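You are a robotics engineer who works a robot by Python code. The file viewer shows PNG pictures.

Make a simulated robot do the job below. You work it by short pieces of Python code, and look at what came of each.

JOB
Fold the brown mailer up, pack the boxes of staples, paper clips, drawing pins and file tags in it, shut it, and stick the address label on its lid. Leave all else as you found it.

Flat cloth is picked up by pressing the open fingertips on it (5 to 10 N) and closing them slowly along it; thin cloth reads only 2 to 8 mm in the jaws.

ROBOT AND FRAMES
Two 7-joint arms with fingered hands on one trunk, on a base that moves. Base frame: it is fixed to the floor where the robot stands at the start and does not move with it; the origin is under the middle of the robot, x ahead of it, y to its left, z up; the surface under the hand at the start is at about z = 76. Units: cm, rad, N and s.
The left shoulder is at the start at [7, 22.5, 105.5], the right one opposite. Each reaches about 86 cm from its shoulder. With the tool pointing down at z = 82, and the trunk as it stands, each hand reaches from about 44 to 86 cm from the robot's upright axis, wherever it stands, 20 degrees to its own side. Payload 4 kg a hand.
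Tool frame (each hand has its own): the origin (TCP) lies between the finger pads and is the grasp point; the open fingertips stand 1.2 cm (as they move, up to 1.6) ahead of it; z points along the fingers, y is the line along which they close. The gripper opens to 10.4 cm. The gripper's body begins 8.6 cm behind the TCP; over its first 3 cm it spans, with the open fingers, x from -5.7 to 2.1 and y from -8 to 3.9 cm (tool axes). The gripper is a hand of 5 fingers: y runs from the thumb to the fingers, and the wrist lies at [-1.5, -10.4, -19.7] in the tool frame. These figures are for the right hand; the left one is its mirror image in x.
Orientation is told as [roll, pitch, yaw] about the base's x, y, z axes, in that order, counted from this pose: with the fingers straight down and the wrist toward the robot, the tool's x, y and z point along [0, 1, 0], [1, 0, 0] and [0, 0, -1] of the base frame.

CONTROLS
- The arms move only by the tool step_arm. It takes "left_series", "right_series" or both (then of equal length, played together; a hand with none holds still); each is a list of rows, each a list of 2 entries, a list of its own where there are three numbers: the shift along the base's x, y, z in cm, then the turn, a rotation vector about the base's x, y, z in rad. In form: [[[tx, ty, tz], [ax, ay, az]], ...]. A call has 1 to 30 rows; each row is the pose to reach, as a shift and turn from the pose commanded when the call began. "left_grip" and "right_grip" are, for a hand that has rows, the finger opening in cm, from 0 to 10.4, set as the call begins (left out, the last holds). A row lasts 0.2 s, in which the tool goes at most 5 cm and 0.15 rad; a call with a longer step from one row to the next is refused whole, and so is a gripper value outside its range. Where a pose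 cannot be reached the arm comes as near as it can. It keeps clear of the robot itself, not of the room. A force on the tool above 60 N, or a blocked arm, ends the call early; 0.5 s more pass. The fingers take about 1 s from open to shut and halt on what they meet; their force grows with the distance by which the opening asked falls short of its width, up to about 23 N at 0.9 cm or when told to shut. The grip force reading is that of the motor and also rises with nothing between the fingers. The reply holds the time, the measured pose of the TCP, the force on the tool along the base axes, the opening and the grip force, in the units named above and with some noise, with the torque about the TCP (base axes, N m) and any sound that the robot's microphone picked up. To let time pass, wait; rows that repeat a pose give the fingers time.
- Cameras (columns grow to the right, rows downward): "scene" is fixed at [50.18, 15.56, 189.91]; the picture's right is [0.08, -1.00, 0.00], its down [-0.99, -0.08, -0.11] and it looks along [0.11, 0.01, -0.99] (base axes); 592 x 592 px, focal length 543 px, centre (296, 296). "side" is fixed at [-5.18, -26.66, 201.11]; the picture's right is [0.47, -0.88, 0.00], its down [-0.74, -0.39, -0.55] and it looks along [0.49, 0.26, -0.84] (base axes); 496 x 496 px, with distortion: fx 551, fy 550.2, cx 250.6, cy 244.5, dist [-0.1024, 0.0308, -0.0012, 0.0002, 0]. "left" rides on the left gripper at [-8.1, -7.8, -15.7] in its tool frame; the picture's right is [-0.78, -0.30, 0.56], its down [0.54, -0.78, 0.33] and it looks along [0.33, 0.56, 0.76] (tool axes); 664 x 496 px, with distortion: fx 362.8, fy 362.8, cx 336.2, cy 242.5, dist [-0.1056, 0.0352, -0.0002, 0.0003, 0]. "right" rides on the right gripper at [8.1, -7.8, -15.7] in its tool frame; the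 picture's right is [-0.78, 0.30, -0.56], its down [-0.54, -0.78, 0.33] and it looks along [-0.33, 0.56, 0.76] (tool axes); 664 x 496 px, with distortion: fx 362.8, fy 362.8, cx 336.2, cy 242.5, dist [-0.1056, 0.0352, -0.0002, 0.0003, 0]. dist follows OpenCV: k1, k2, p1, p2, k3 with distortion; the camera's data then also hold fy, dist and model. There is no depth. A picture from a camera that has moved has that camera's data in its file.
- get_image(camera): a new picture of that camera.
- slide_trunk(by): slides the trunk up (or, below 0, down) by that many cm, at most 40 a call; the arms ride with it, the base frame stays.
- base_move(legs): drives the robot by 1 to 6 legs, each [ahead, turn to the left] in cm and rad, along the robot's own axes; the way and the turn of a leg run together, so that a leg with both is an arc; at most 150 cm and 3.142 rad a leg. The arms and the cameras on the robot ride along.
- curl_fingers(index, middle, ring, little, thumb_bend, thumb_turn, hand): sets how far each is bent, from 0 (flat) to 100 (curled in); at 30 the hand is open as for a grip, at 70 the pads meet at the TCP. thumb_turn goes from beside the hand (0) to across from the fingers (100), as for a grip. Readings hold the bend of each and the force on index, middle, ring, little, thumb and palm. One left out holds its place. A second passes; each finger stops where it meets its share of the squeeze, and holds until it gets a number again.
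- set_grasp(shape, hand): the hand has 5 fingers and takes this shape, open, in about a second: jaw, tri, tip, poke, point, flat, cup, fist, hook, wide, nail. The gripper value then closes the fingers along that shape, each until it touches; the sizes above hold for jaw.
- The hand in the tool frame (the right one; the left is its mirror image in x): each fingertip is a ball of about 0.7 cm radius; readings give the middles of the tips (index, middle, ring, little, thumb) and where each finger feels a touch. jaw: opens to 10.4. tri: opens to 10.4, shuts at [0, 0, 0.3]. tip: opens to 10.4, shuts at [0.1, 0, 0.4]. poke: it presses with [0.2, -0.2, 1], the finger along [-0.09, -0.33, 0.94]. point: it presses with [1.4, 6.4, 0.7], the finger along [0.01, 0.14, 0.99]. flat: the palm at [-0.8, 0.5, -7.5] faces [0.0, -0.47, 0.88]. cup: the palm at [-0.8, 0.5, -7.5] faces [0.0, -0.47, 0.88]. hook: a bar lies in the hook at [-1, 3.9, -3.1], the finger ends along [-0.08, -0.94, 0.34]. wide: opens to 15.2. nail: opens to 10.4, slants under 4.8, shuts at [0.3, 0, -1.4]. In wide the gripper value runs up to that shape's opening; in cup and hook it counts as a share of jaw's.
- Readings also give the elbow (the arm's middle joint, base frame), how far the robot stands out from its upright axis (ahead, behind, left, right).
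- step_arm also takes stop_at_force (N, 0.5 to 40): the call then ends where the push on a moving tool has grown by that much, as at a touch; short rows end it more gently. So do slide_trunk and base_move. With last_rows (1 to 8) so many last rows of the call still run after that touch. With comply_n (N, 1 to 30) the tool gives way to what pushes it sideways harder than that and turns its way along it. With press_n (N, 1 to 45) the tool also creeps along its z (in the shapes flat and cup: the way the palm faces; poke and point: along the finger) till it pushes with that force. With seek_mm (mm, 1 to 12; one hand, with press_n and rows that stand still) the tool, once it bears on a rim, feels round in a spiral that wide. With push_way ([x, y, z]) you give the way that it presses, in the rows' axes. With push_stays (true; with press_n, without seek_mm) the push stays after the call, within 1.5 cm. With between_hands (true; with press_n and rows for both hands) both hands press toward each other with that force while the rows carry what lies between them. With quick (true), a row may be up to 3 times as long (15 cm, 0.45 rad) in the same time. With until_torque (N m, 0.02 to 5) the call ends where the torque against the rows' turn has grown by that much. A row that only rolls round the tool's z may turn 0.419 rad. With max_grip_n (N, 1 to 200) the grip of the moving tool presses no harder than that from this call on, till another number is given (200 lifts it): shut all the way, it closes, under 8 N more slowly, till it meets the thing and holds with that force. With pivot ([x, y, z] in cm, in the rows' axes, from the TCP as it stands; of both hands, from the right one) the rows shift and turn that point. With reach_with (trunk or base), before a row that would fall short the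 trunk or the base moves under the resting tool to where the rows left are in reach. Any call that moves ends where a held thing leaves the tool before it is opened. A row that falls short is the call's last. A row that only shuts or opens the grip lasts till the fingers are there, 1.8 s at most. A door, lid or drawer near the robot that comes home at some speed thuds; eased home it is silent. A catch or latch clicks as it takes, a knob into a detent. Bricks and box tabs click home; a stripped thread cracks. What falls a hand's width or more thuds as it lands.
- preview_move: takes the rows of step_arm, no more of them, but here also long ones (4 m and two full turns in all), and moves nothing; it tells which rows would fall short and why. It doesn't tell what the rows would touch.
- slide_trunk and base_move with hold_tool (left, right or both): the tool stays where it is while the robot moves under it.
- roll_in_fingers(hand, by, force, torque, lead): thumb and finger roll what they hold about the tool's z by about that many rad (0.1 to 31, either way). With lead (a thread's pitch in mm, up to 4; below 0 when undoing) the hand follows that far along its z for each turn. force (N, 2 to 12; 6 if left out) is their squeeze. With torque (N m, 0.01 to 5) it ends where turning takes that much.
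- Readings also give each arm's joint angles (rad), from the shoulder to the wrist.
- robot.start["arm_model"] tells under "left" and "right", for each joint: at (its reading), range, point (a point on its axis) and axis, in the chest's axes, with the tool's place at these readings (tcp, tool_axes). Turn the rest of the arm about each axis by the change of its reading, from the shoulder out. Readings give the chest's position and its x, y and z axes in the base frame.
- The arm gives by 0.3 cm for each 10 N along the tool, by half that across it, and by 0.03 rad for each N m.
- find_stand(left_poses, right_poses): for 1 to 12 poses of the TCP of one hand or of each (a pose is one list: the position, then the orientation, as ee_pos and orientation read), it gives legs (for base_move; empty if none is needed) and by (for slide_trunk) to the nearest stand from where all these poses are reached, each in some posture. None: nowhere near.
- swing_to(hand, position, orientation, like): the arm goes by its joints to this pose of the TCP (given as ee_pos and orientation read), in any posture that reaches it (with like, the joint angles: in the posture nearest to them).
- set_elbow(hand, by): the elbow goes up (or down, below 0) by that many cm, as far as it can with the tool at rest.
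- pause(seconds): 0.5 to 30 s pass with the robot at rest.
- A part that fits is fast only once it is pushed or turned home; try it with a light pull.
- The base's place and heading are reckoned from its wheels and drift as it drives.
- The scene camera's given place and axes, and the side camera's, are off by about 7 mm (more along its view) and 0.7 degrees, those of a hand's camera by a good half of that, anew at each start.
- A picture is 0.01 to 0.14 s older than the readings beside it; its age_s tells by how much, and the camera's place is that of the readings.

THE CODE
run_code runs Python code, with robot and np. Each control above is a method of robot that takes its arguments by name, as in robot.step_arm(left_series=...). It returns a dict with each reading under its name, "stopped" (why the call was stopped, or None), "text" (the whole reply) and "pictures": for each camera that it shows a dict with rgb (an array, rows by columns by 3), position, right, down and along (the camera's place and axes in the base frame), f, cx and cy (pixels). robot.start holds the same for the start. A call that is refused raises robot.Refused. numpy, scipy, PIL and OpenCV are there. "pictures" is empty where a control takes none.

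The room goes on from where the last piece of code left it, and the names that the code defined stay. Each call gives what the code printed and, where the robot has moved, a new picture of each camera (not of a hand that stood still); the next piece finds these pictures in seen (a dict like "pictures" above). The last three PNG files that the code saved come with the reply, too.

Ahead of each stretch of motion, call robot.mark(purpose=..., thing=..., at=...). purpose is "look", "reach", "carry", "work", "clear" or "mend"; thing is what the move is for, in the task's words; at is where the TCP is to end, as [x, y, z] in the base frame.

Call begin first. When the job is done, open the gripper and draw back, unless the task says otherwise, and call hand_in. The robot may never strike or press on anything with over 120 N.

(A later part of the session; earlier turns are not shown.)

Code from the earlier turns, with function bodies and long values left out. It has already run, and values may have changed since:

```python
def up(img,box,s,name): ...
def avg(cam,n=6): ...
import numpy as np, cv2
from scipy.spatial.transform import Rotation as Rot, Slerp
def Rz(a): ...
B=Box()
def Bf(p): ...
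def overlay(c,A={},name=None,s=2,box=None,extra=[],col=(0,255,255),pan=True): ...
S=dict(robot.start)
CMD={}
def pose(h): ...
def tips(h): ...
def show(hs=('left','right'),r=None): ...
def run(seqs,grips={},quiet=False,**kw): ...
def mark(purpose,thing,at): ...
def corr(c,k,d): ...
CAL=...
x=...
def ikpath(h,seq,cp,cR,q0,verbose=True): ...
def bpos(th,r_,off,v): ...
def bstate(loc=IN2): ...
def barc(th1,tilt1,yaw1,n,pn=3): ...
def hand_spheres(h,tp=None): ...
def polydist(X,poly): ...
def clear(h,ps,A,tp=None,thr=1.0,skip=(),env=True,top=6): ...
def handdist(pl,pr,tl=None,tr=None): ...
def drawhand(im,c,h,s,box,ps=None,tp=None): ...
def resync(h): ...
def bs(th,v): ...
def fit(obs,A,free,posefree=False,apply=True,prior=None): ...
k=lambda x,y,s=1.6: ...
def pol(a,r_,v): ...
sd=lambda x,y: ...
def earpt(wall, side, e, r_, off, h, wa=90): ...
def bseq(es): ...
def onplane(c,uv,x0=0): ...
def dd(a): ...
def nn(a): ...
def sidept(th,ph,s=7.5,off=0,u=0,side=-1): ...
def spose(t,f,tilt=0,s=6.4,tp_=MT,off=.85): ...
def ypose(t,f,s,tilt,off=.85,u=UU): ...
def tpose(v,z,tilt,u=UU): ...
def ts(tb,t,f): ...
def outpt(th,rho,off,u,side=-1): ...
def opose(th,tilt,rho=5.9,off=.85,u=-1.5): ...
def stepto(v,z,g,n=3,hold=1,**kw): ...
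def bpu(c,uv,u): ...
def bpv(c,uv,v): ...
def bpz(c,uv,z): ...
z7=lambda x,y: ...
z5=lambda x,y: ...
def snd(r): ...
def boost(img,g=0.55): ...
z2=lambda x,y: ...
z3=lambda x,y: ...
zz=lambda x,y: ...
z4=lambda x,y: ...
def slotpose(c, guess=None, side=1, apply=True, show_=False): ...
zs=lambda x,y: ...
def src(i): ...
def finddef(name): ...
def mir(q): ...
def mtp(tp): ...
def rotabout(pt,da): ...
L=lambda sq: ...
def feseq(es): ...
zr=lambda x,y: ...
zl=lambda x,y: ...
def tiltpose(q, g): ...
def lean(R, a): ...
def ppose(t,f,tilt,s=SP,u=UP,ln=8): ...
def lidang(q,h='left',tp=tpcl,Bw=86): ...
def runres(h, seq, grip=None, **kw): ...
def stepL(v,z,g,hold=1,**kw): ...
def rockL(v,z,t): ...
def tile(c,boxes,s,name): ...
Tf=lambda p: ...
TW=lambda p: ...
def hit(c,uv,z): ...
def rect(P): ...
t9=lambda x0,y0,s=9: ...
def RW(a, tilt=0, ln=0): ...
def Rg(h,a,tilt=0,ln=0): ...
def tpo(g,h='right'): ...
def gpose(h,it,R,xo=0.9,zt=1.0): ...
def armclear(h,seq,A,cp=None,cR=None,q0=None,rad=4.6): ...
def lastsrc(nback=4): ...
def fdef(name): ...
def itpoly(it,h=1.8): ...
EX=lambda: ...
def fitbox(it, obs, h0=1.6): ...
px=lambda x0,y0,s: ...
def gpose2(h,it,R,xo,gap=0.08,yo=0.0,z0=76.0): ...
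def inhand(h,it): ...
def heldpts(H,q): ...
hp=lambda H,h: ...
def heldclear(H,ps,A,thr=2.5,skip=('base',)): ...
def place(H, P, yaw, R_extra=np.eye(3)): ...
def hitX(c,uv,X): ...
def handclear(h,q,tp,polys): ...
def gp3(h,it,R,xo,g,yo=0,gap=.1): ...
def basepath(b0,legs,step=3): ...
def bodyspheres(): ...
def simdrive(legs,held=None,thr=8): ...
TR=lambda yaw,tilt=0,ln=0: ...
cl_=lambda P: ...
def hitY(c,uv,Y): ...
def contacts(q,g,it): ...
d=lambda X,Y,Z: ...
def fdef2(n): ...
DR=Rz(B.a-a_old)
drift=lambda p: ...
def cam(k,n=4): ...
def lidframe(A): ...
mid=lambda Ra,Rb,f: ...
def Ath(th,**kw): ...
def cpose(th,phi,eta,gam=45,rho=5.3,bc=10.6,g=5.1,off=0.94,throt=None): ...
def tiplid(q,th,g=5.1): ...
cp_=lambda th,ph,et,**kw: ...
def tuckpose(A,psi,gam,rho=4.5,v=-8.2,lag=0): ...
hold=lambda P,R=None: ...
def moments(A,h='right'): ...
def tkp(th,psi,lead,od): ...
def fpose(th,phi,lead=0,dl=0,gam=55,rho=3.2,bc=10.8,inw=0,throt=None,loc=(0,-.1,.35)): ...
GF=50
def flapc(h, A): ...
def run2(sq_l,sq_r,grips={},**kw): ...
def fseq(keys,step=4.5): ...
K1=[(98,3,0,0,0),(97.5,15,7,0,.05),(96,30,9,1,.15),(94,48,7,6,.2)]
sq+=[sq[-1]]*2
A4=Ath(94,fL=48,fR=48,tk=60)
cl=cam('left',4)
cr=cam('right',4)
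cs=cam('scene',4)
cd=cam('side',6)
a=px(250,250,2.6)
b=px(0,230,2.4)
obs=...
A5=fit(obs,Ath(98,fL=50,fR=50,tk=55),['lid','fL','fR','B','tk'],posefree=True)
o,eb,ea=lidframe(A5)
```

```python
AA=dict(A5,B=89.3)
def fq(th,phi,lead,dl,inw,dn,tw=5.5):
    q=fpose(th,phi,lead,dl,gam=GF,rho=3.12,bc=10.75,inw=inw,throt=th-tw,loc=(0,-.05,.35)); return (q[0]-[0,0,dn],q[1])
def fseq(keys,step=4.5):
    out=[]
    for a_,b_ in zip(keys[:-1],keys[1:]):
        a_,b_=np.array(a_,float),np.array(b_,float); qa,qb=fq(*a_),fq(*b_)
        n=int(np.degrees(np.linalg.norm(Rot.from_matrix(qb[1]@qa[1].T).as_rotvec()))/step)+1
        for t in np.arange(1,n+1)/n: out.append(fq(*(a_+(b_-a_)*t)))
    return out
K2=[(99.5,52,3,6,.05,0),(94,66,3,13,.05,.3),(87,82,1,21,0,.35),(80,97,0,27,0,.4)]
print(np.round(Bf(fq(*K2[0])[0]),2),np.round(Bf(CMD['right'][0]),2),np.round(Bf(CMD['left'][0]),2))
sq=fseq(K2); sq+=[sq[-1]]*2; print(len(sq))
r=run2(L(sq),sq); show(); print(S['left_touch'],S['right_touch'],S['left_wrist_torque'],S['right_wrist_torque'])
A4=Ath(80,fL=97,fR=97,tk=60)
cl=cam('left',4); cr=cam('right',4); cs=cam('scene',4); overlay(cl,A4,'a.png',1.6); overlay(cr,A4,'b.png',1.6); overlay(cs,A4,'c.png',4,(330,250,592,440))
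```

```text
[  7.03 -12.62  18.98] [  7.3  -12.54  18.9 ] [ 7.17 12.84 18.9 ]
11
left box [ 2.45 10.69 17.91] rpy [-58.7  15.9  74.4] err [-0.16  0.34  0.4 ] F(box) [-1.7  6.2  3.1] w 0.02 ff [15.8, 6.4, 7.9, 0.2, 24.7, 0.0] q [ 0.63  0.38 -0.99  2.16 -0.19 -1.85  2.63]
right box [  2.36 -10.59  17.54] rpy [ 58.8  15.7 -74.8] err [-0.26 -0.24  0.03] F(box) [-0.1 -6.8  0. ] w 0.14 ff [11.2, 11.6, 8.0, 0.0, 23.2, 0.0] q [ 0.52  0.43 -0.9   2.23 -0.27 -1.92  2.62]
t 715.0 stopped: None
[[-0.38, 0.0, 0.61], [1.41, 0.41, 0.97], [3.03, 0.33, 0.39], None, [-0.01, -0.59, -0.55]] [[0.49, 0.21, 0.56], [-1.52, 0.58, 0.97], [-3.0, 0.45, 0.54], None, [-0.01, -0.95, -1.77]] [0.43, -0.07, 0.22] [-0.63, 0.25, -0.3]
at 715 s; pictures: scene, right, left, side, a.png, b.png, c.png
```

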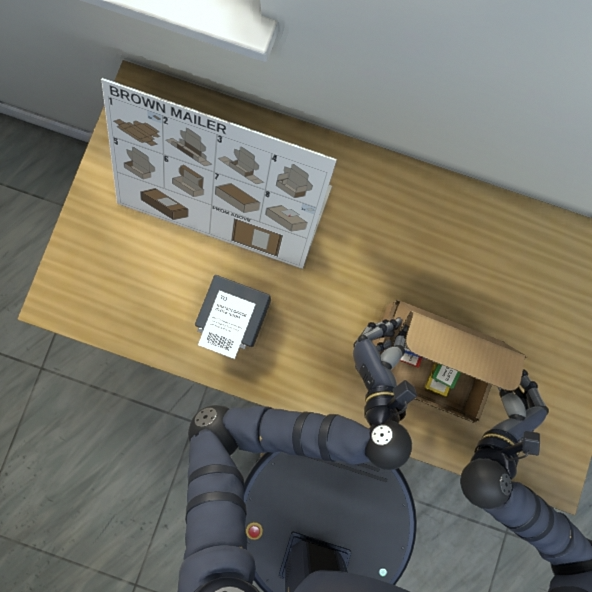

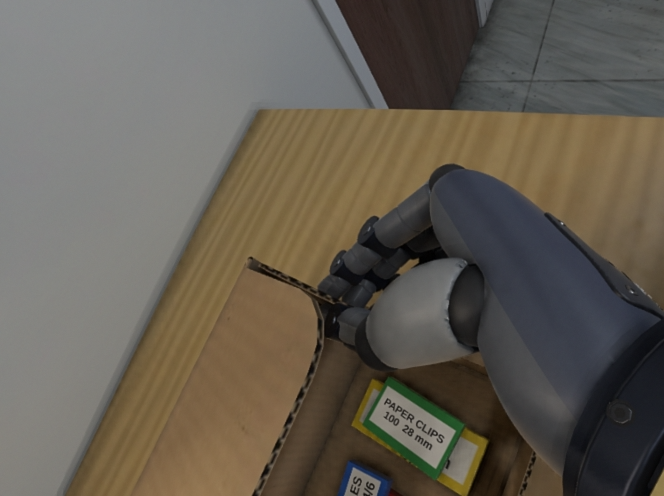

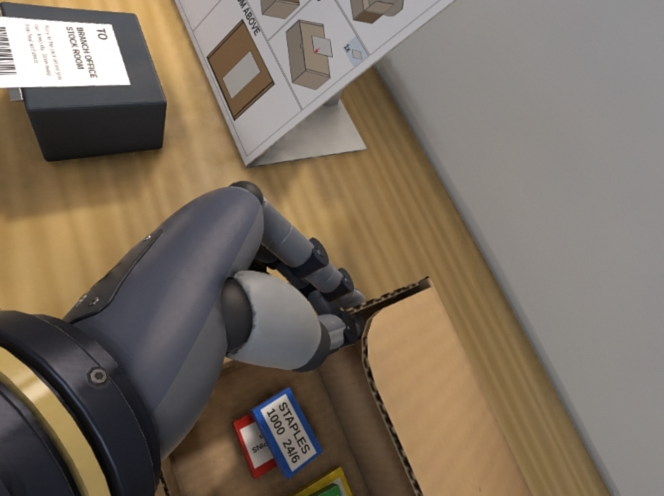

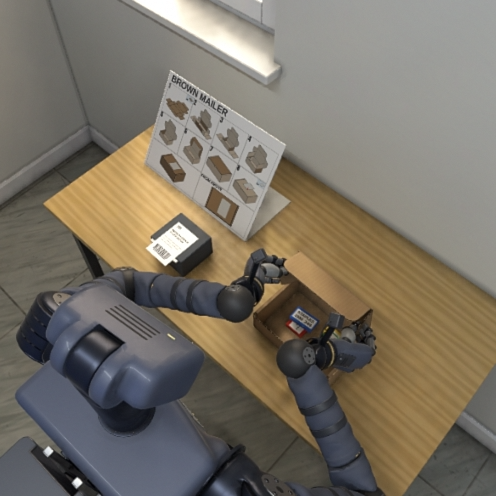

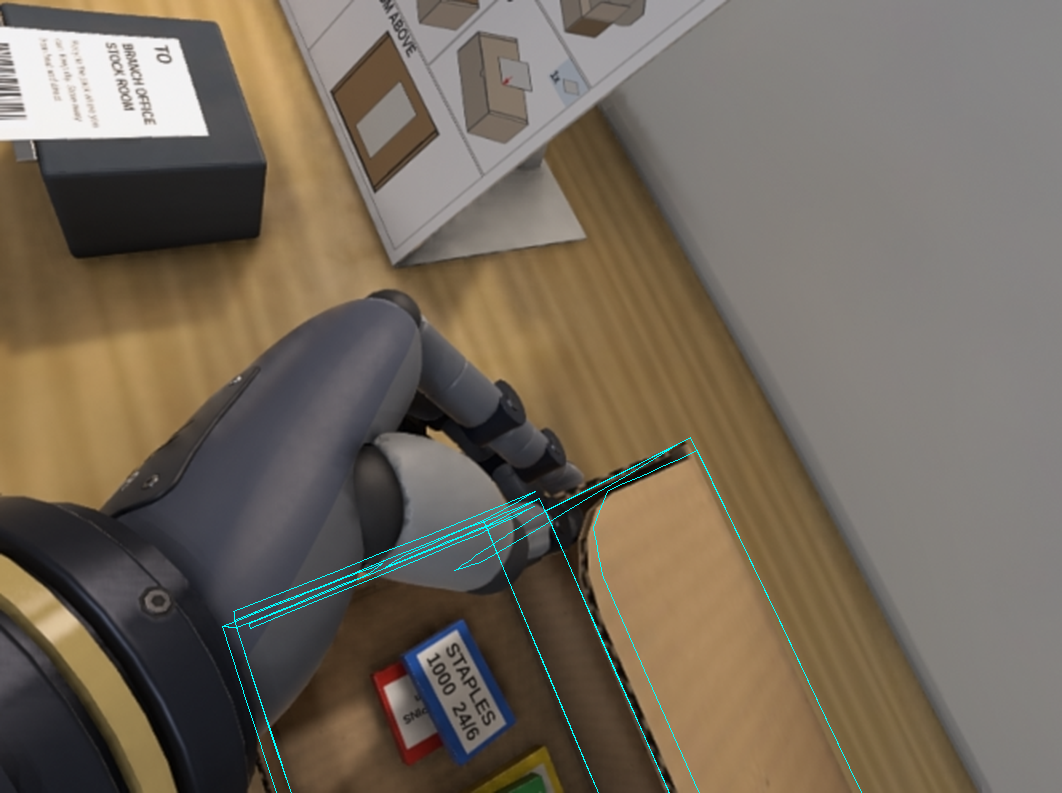

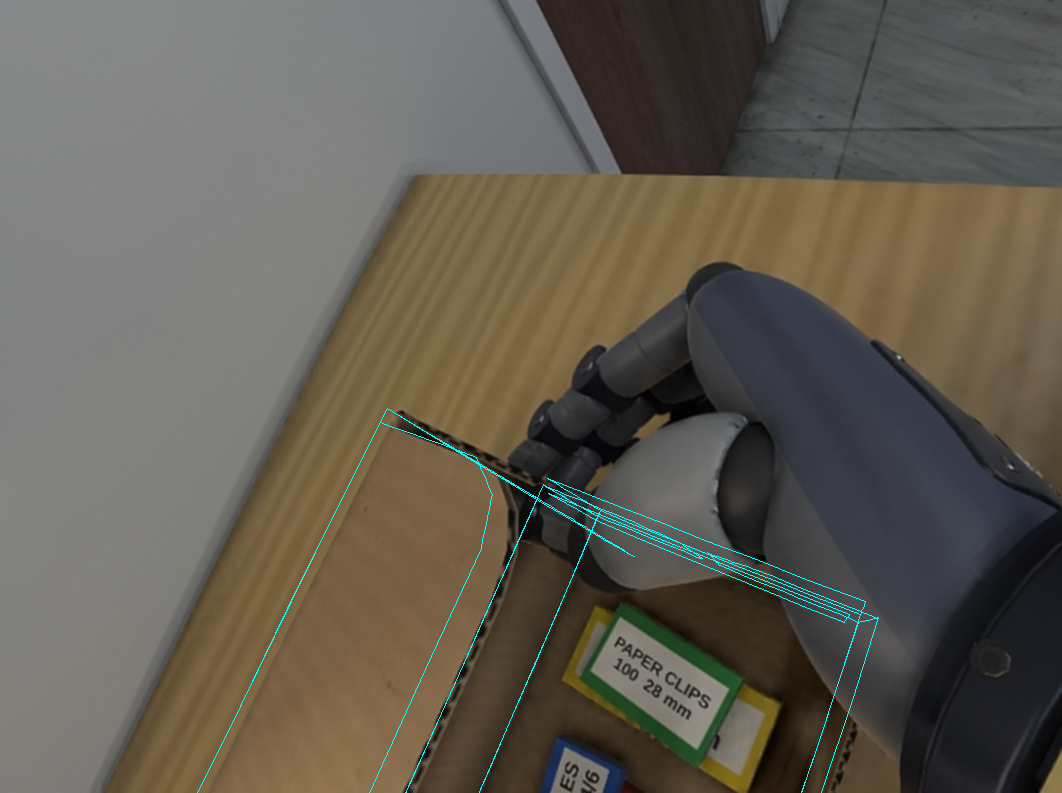

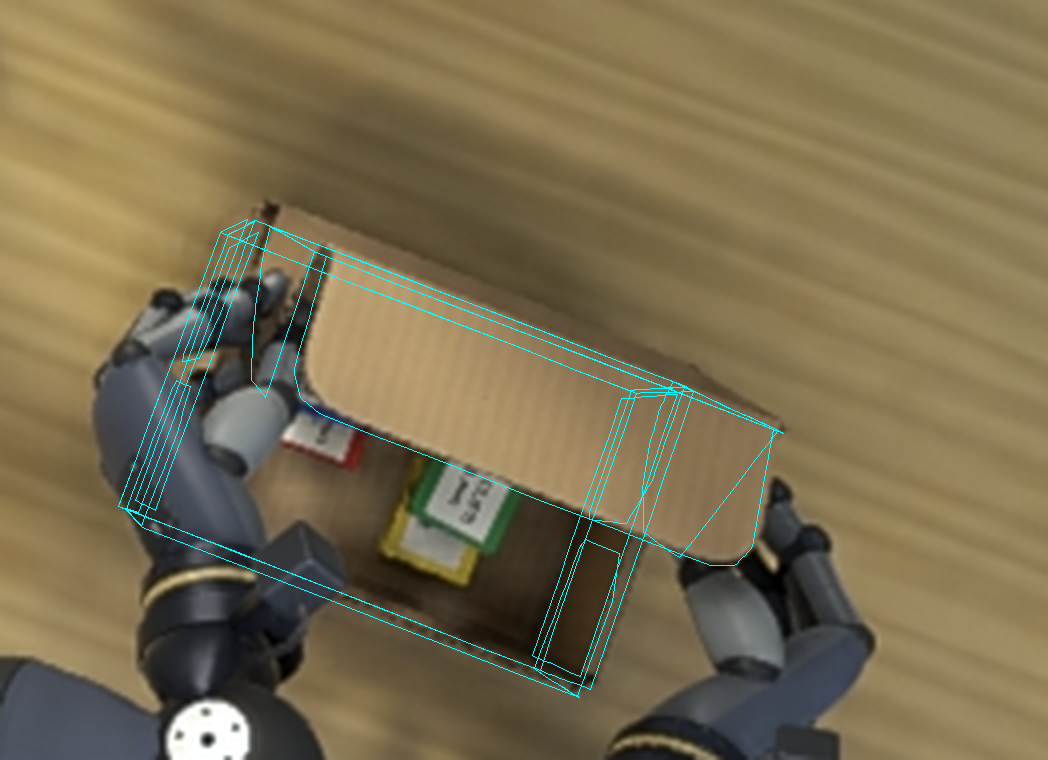

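```python
cl=cam('left',8); cr=cam('right',8); cs=cam('scene',10); cd=cam('side',10)
up(boost(cl['rgb'],.6),(280,255,480,425),5.2,'a.png'); up(boost(cr['rgb'],.6),(210,235,410,405),5.2,'b.png'); up(boost(cs['rgb'],.8),(360,285,560,430),5.4,'c.png')
```

```text
at 715 s; pictures: a.png, b.png, c.png
```

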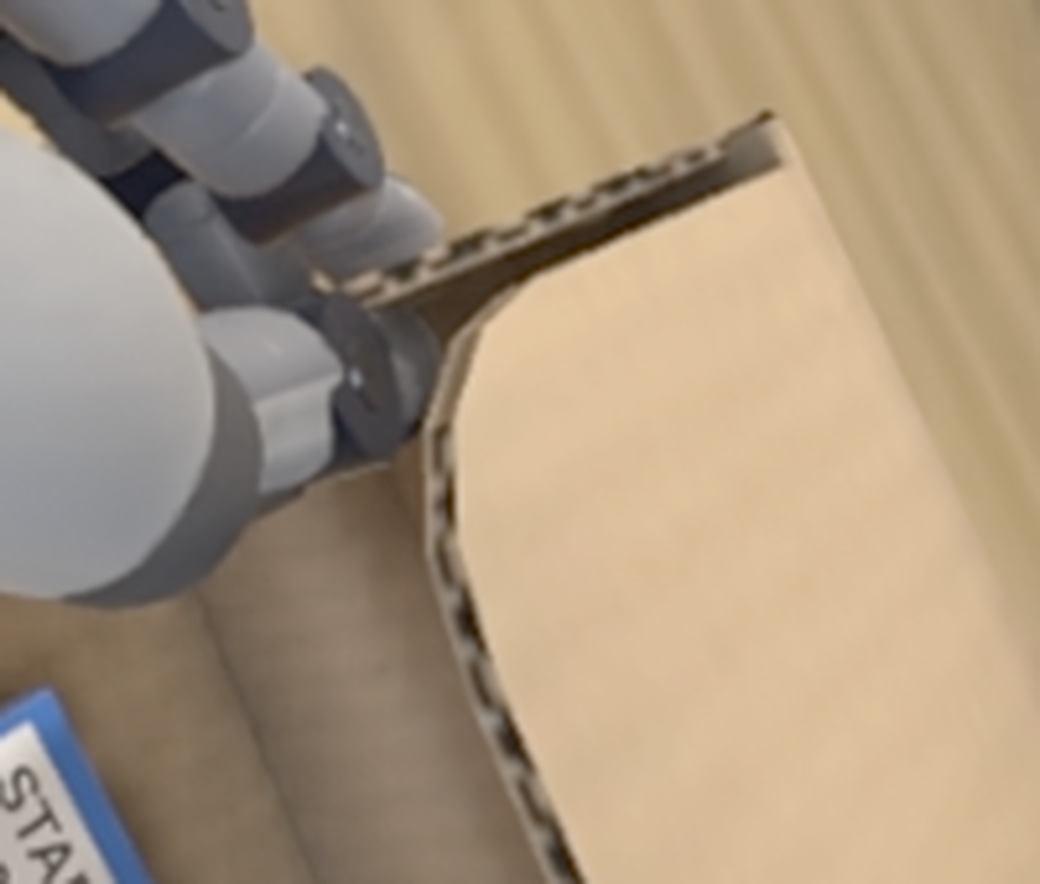

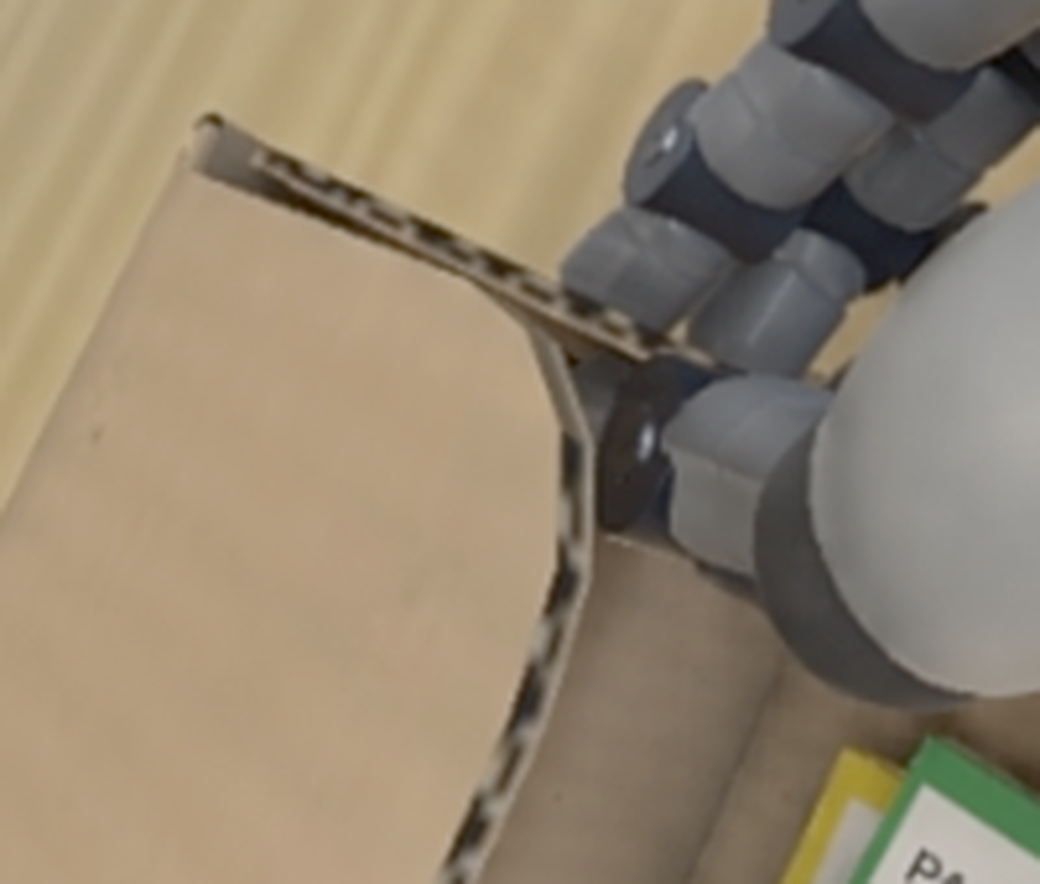

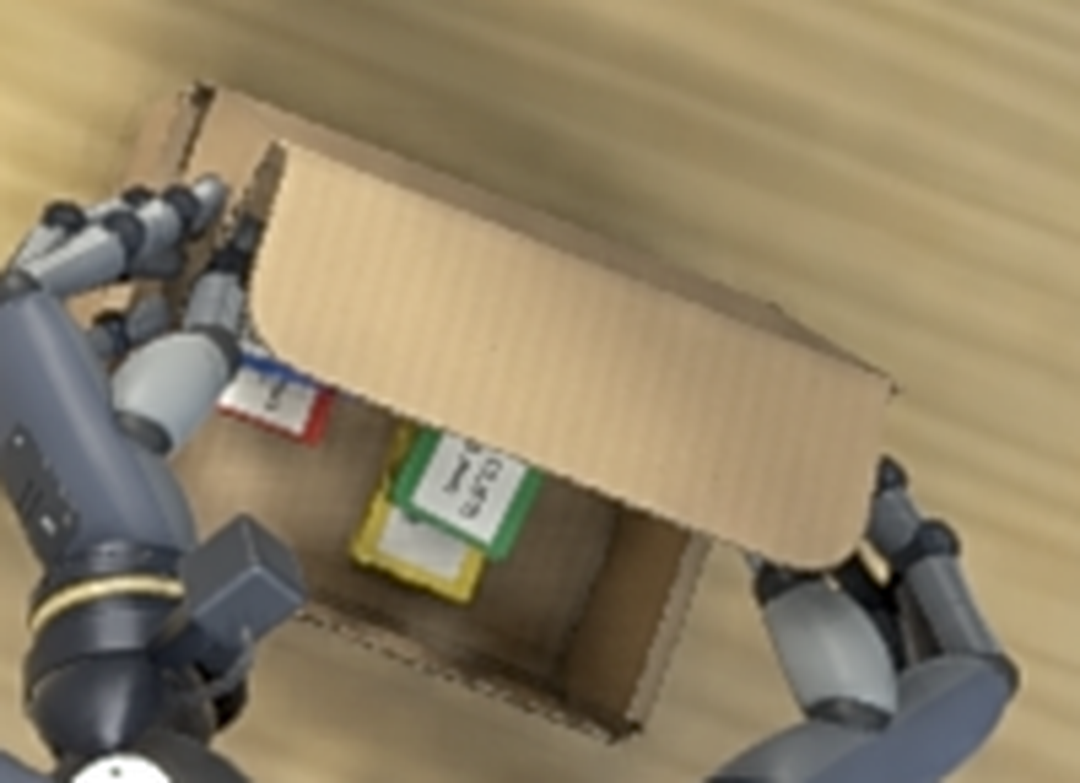

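```python
a=px(280,255,5.2); b=px(210,235,5.2); c=px(360,285,5.4)
obs=[(cl,a(768,120),'lid',2),(cl,a(700,153),'fL',(5,6)),(cl,a(400,275),'fL',(5,6)),(cl,a(500,735),'tk',(3,4)),(cl,a(250,725),'B',(0,1)),(cl,a(1000,590),'lid',(2,3)),
     (cr,b(208,125),'lid',3),(cr,b(280,163),'fR',(5,6)),(cr,b(620,330),'fR',(5,6)),(cr,b(500,770),'tk',(3,4)),(cr,b(725,770),'B',(0,1)),(cr,b(40,450),'lid',(2,3)),
     (cl,k(267,777),'F',(2,3)),(cr,k(842,765),'F',(2,3))]
A6=fit(obs,Ath(77,fL=90,fR=90,tk=60,B=86),['lid','fL','fR','B','tk','F'],posefree=True); print('theta',180-A6['B']-A6['lid'])
o,eb,ea=lidframe(A6); print(o)
for h in('left','right'):
    p,R=pose(h); X=Bf(p+R@[0,-.05,.35])-o; print(h,'a b v',np.round([X@ea,X@eb,X[1]],2)); print(np.round([[x@ea,x@eb,x[1]] for x in Bf(tips(h))-o],2).tolist())
overlay(cs,A6,'c.png',5,(360,285,560,430)); overlay(cd,A6,'b.png',5,(230,220,420,400))
```

```text
{'lid': 37.7, 'fL': 88.5, 'fR': 90.9, 'B': 69.7, 'tk': 58.6, 'F': 85.6} pose [-0.22 -0.04 -0.53] res(mm) [ 0.3 -0.2  0.2 -0.   0.2 -1.3 -0.4 -0.1 -0.2 -0.   0.  -0.2  1.2 -0.1
 -0.5  0.5]
theta 72.5480298312075
[10.37025159  0.          7.22217117]
left a b v [ 4.03 12.3  10.58]
[[3.61, 12.38, 11.0], [4.77, 11.32, 11.24], [6.35, 10.68, 11.22], [8.2, 10.8, 10.88], [4.24, 12.52, 9.86]]
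right a b v [  4.05  11.92 -10.35]
[[3.51, 12.03, -10.96], [4.76, 10.85, -11.19], [6.27, 10.21, -11.02], [8.24, 10.21, -10.97], [4.13, 12.19, -9.69]]
at 715 s; pictures: c.png, b.png
```

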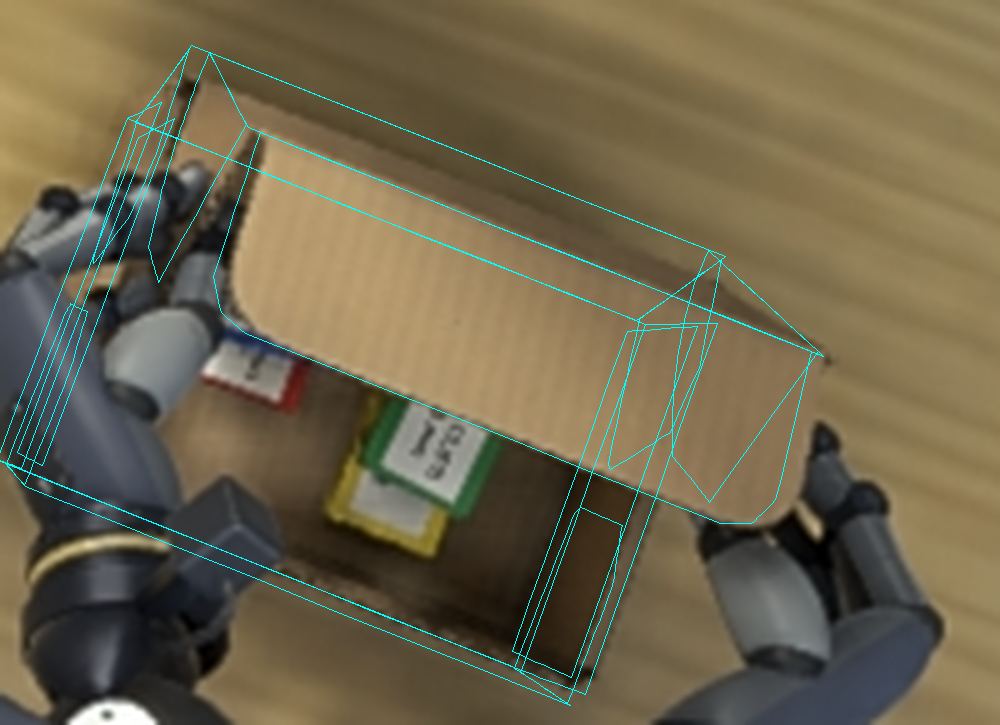

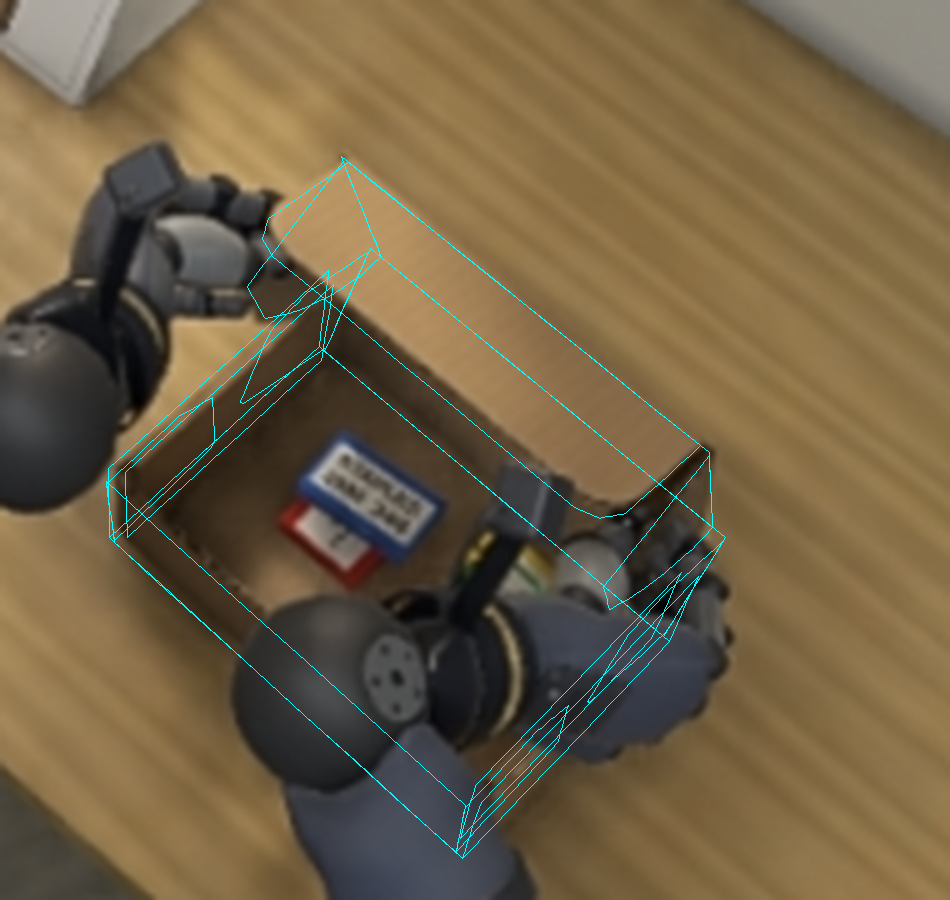

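```python
SB=Rz(B.a)@np.array([-.5,.3,0])
def cam(k,n=4):
    c=corr(avg(k,n),k,CAL[k])
    if k in('scene','side'):
        c=dict(c); c['position']=drift(c['position'])+SB
        for kk in('right','down','along'): c[kk]=DR@np.asarray(c[kk])
    return c
cs=dict(cs); cs['position']=cs['position']+SB
obs2=obs+[(cs,c(775,304),'lid',0),(cs,c(214,86),'lid',1),(cs,c(278,141),'lid',2),(cs,c(898,389),'lid',3),(cs,c(622,741),'F',3),(cs,c(450,440),'tk',(3,4)),(cs,c(450,678),'F',(2,3))]
A6=fit(obs2,Ath(77,fL=90,fR=90,tk=60,B=86),['lid','fL','fR','B','tk','F'],posefree=True); print('theta',180-A6['B']-A6['lid'])
o,eb,ea=lidframe(A6); print(o)
for h in('left','right'):
    p,R=pose(h); X=Bf(p+R@[0,-.05,.35])-o; print(h,'a b v',np.round([X@ea,X@eb,X[1]],2)); print(np.round([[x@ea,x@eb,x[1]] for x in Bf(tips(h))-o],2).tolist())
    print('  touch',[np.round([(x:=Bf(p+R@t)-o)@ea,x@eb,x[1]],2).tolist() for t in S[h+'_touch'] if t is not None])
overlay(cs,A6,'c.png',5,(360,285,560,430)); overlay(cl,A6,'a.png',3,(250,230,600,496)); overlay(cr,A6,'b.png',3,(110,230,460,496))
```

```text
{'lid': 20.7, 'fL': 91.0, 'fR': 90.4, 'B': 82.6, 'tk': 60.3, 'F': 86.1} pose [-0.01  0.12 -0.17] res(mm) [ 0.1 -1.5  1.3 -0.1  0.2 -1.3 -0.1 -0.3  0.1  0.3 -0.   0.3  1.4  0.
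  0.2  0.9 -4.5 -0.5  3.2  0.3 -0.3  0.6  1.5  1.3  1.   3.  -1.6 -0.2]
theta 76.66097226572563
[8.68545809 0.         7.63667941]
left a b v [ 3.39 11.2  10.47]
[[2.97, 11.3, 10.89], [4.05, 10.16, 11.13], [5.58, 9.41, 11.11], [7.44, 9.4, 10.76], [3.6, 11.4, 9.74]]
  touch [[2.93, 11.26, 10.46], [3.94, 9.69, 10.55], [5.52, 9.01, 10.53], [4.06, 11.98, 10.29]]
right a b v [  3.31  10.8  -10.46]
[[2.78, 10.95, -11.07], [3.95, 9.68, -11.3], [5.41, 8.94, -11.14], [7.37, 8.8, -11.09], [3.41, 11.06, -9.8]]
  touch [[2.76, 10.9, -10.67], [3.9, 9.16, -10.7], [5.3, 8.49, -10.61], [4.87, 12.49, -10.41]]
at 715 s; pictures: c.png, a.png, b.png
```

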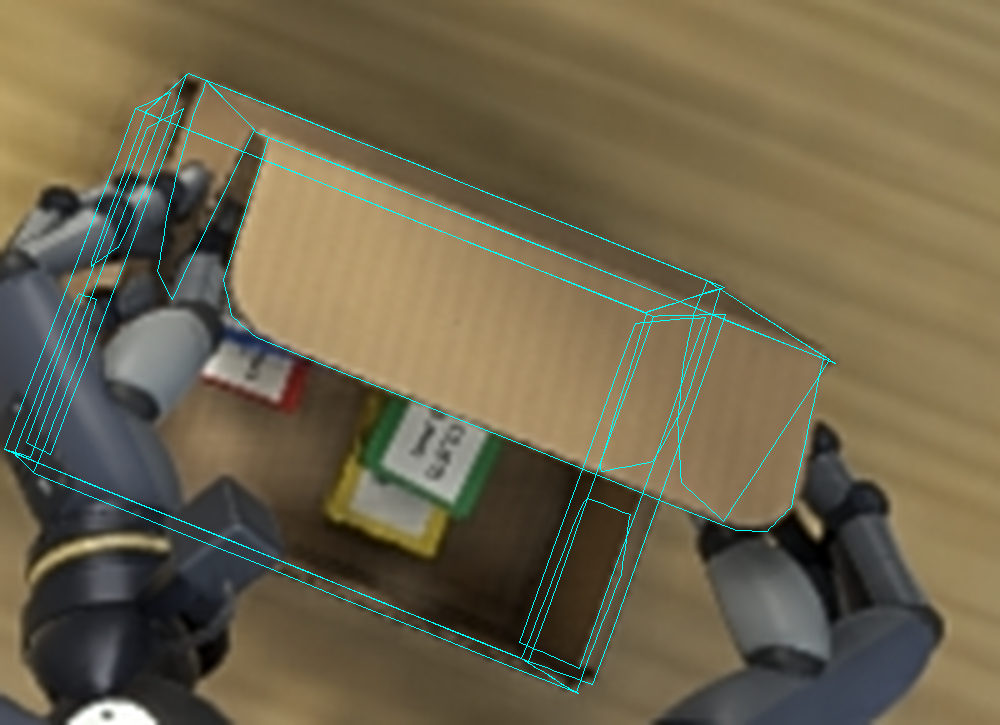

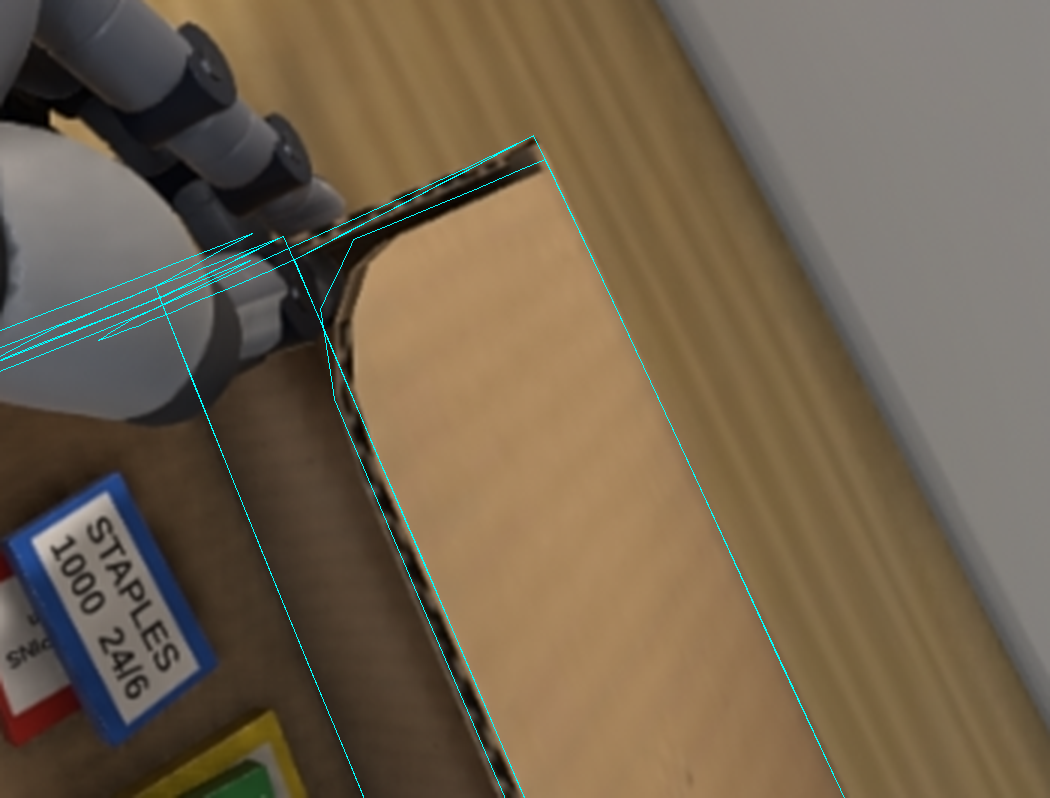

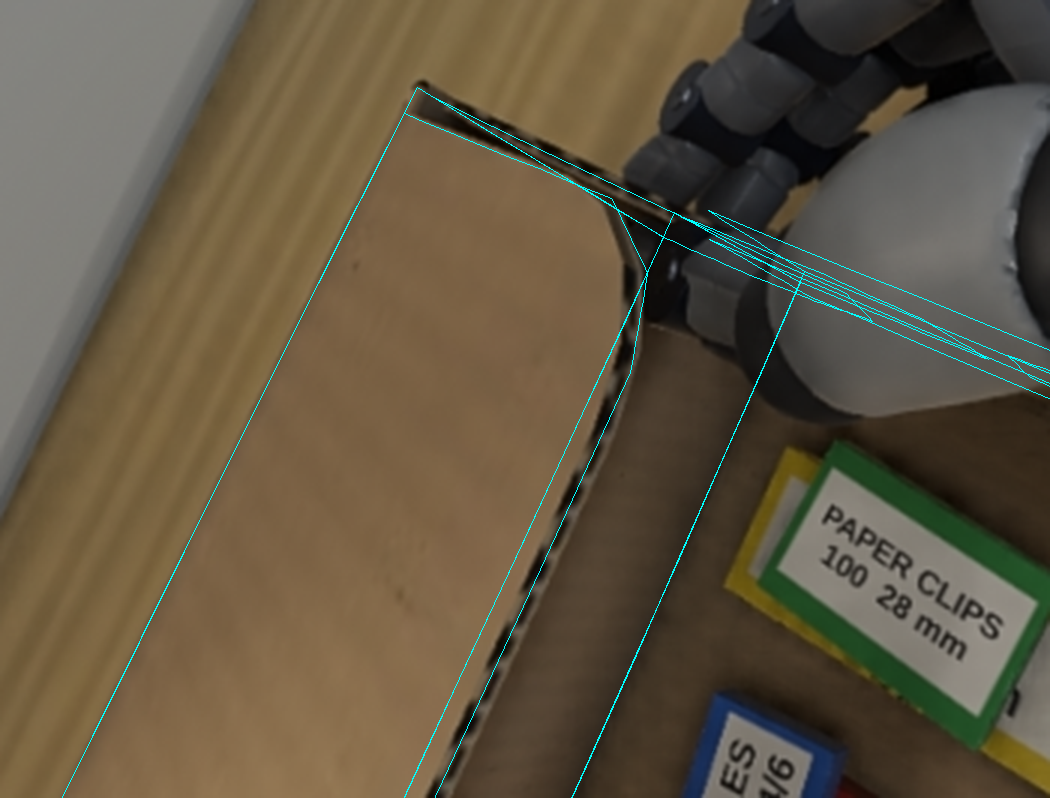

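```python
import inspect
for n in ['Ath','lidframe','fpose','fq','fseq','run2','mir','L','cpose','tuckpose','hold','moments','fit','overlay','go','plan','run','runres','dense','prev','rows','pose','tips','show','upd','resync','mark','snd']:
    try:
        print('#####',n); print(fdef(n))
    except Exception as e:
        print('ERR',n,e)
```

```text
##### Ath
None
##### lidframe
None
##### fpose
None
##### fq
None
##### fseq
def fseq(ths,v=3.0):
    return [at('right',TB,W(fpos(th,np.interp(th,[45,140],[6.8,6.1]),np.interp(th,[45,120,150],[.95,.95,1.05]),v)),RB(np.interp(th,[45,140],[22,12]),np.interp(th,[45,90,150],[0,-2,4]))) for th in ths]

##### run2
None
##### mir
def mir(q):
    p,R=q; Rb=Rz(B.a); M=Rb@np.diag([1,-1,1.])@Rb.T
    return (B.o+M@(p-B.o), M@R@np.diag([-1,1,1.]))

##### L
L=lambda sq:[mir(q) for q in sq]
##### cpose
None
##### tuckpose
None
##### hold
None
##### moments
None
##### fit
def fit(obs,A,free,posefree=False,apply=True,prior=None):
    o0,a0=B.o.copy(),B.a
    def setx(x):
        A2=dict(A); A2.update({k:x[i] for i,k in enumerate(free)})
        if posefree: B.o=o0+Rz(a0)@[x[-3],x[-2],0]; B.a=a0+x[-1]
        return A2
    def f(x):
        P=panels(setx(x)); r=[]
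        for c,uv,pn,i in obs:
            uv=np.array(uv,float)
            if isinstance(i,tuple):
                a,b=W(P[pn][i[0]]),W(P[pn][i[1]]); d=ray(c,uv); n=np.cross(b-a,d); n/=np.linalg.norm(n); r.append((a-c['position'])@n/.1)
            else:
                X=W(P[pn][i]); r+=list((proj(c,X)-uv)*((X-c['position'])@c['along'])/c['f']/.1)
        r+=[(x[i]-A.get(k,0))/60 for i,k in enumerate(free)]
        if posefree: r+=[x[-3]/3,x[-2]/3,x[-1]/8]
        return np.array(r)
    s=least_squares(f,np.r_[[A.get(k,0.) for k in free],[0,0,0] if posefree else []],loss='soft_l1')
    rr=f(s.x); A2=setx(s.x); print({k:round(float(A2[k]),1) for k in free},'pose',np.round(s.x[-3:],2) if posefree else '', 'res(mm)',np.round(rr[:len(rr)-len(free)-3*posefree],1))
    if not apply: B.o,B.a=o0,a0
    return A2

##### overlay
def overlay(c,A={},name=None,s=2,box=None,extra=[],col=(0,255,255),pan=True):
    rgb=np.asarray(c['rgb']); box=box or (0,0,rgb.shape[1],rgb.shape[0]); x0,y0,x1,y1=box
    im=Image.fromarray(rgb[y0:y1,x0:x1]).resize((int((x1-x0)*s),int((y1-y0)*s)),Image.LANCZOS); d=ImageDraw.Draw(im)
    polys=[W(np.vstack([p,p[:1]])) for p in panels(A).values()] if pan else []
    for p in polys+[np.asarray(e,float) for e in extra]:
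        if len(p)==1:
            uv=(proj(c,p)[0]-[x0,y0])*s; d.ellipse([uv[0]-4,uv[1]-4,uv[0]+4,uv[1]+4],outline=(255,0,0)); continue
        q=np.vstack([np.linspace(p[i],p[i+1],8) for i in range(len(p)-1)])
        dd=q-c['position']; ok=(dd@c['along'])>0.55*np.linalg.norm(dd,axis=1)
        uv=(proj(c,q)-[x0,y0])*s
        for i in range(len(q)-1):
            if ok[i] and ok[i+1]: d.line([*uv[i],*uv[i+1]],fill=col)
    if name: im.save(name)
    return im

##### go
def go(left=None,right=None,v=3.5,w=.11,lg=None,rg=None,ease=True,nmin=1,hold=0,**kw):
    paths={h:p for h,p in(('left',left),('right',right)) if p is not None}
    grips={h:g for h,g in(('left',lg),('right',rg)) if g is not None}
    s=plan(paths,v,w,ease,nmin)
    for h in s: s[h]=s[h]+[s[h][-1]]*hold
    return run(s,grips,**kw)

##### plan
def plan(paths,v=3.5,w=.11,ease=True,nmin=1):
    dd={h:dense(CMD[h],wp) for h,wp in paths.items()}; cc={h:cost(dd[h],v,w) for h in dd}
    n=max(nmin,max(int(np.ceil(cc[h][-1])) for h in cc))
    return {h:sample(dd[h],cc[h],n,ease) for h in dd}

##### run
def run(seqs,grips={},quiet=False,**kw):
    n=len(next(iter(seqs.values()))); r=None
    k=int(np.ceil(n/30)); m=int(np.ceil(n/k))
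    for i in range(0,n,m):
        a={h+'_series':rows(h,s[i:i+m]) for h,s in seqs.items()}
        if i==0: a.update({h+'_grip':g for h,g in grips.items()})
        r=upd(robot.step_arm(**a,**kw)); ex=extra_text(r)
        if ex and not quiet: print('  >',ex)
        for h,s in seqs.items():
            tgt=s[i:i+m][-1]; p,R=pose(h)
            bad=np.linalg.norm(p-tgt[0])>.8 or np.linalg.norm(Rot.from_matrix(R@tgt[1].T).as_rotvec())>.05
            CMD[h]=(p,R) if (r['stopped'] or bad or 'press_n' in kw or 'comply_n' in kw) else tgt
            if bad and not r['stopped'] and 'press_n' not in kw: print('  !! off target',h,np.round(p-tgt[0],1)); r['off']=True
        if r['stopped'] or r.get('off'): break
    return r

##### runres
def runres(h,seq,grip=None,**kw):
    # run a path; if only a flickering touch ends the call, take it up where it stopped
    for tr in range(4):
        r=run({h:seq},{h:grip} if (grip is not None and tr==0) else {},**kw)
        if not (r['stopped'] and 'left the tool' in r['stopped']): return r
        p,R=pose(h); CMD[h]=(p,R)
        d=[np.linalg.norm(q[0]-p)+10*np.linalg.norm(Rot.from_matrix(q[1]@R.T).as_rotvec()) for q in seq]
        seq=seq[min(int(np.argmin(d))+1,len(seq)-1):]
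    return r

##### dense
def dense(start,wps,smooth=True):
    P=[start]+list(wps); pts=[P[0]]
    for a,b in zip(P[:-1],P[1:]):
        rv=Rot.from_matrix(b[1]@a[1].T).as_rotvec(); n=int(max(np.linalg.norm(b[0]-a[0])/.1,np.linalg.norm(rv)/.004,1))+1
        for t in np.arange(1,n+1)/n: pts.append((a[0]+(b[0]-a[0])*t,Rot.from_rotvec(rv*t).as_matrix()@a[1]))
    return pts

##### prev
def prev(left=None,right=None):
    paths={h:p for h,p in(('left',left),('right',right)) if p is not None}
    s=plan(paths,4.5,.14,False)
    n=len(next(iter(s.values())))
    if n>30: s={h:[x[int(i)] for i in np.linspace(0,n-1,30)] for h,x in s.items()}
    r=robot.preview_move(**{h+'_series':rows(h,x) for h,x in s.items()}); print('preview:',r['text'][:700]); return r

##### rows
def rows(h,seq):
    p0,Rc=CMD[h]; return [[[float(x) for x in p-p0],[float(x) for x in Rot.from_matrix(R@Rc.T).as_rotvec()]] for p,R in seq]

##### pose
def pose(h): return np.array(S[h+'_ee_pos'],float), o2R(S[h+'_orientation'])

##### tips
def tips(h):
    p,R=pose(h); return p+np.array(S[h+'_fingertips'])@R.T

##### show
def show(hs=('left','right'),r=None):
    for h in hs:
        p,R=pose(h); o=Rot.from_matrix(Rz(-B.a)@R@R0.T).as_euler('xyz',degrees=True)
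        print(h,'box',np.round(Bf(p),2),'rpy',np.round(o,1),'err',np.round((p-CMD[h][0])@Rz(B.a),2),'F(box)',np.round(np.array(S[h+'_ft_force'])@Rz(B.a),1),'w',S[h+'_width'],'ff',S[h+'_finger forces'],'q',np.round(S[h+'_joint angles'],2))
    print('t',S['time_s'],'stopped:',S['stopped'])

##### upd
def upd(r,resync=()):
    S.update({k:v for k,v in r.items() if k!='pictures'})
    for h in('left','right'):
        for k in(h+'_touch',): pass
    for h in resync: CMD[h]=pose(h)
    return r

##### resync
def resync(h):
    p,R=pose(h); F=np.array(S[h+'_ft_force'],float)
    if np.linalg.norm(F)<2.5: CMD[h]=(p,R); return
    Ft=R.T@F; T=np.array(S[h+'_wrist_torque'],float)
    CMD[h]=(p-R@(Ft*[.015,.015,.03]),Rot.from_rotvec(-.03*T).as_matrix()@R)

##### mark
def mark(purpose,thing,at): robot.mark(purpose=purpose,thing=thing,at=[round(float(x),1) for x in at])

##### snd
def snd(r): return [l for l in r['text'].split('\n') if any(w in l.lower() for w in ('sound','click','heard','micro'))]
at 715 s; pictures: none, as the robot has not moved
```

```python
print(fdef('src')); print(fdef('fdef'))
import linecache
```

```text
None
at 715 s; pictures: none, as the robot has not moved
```

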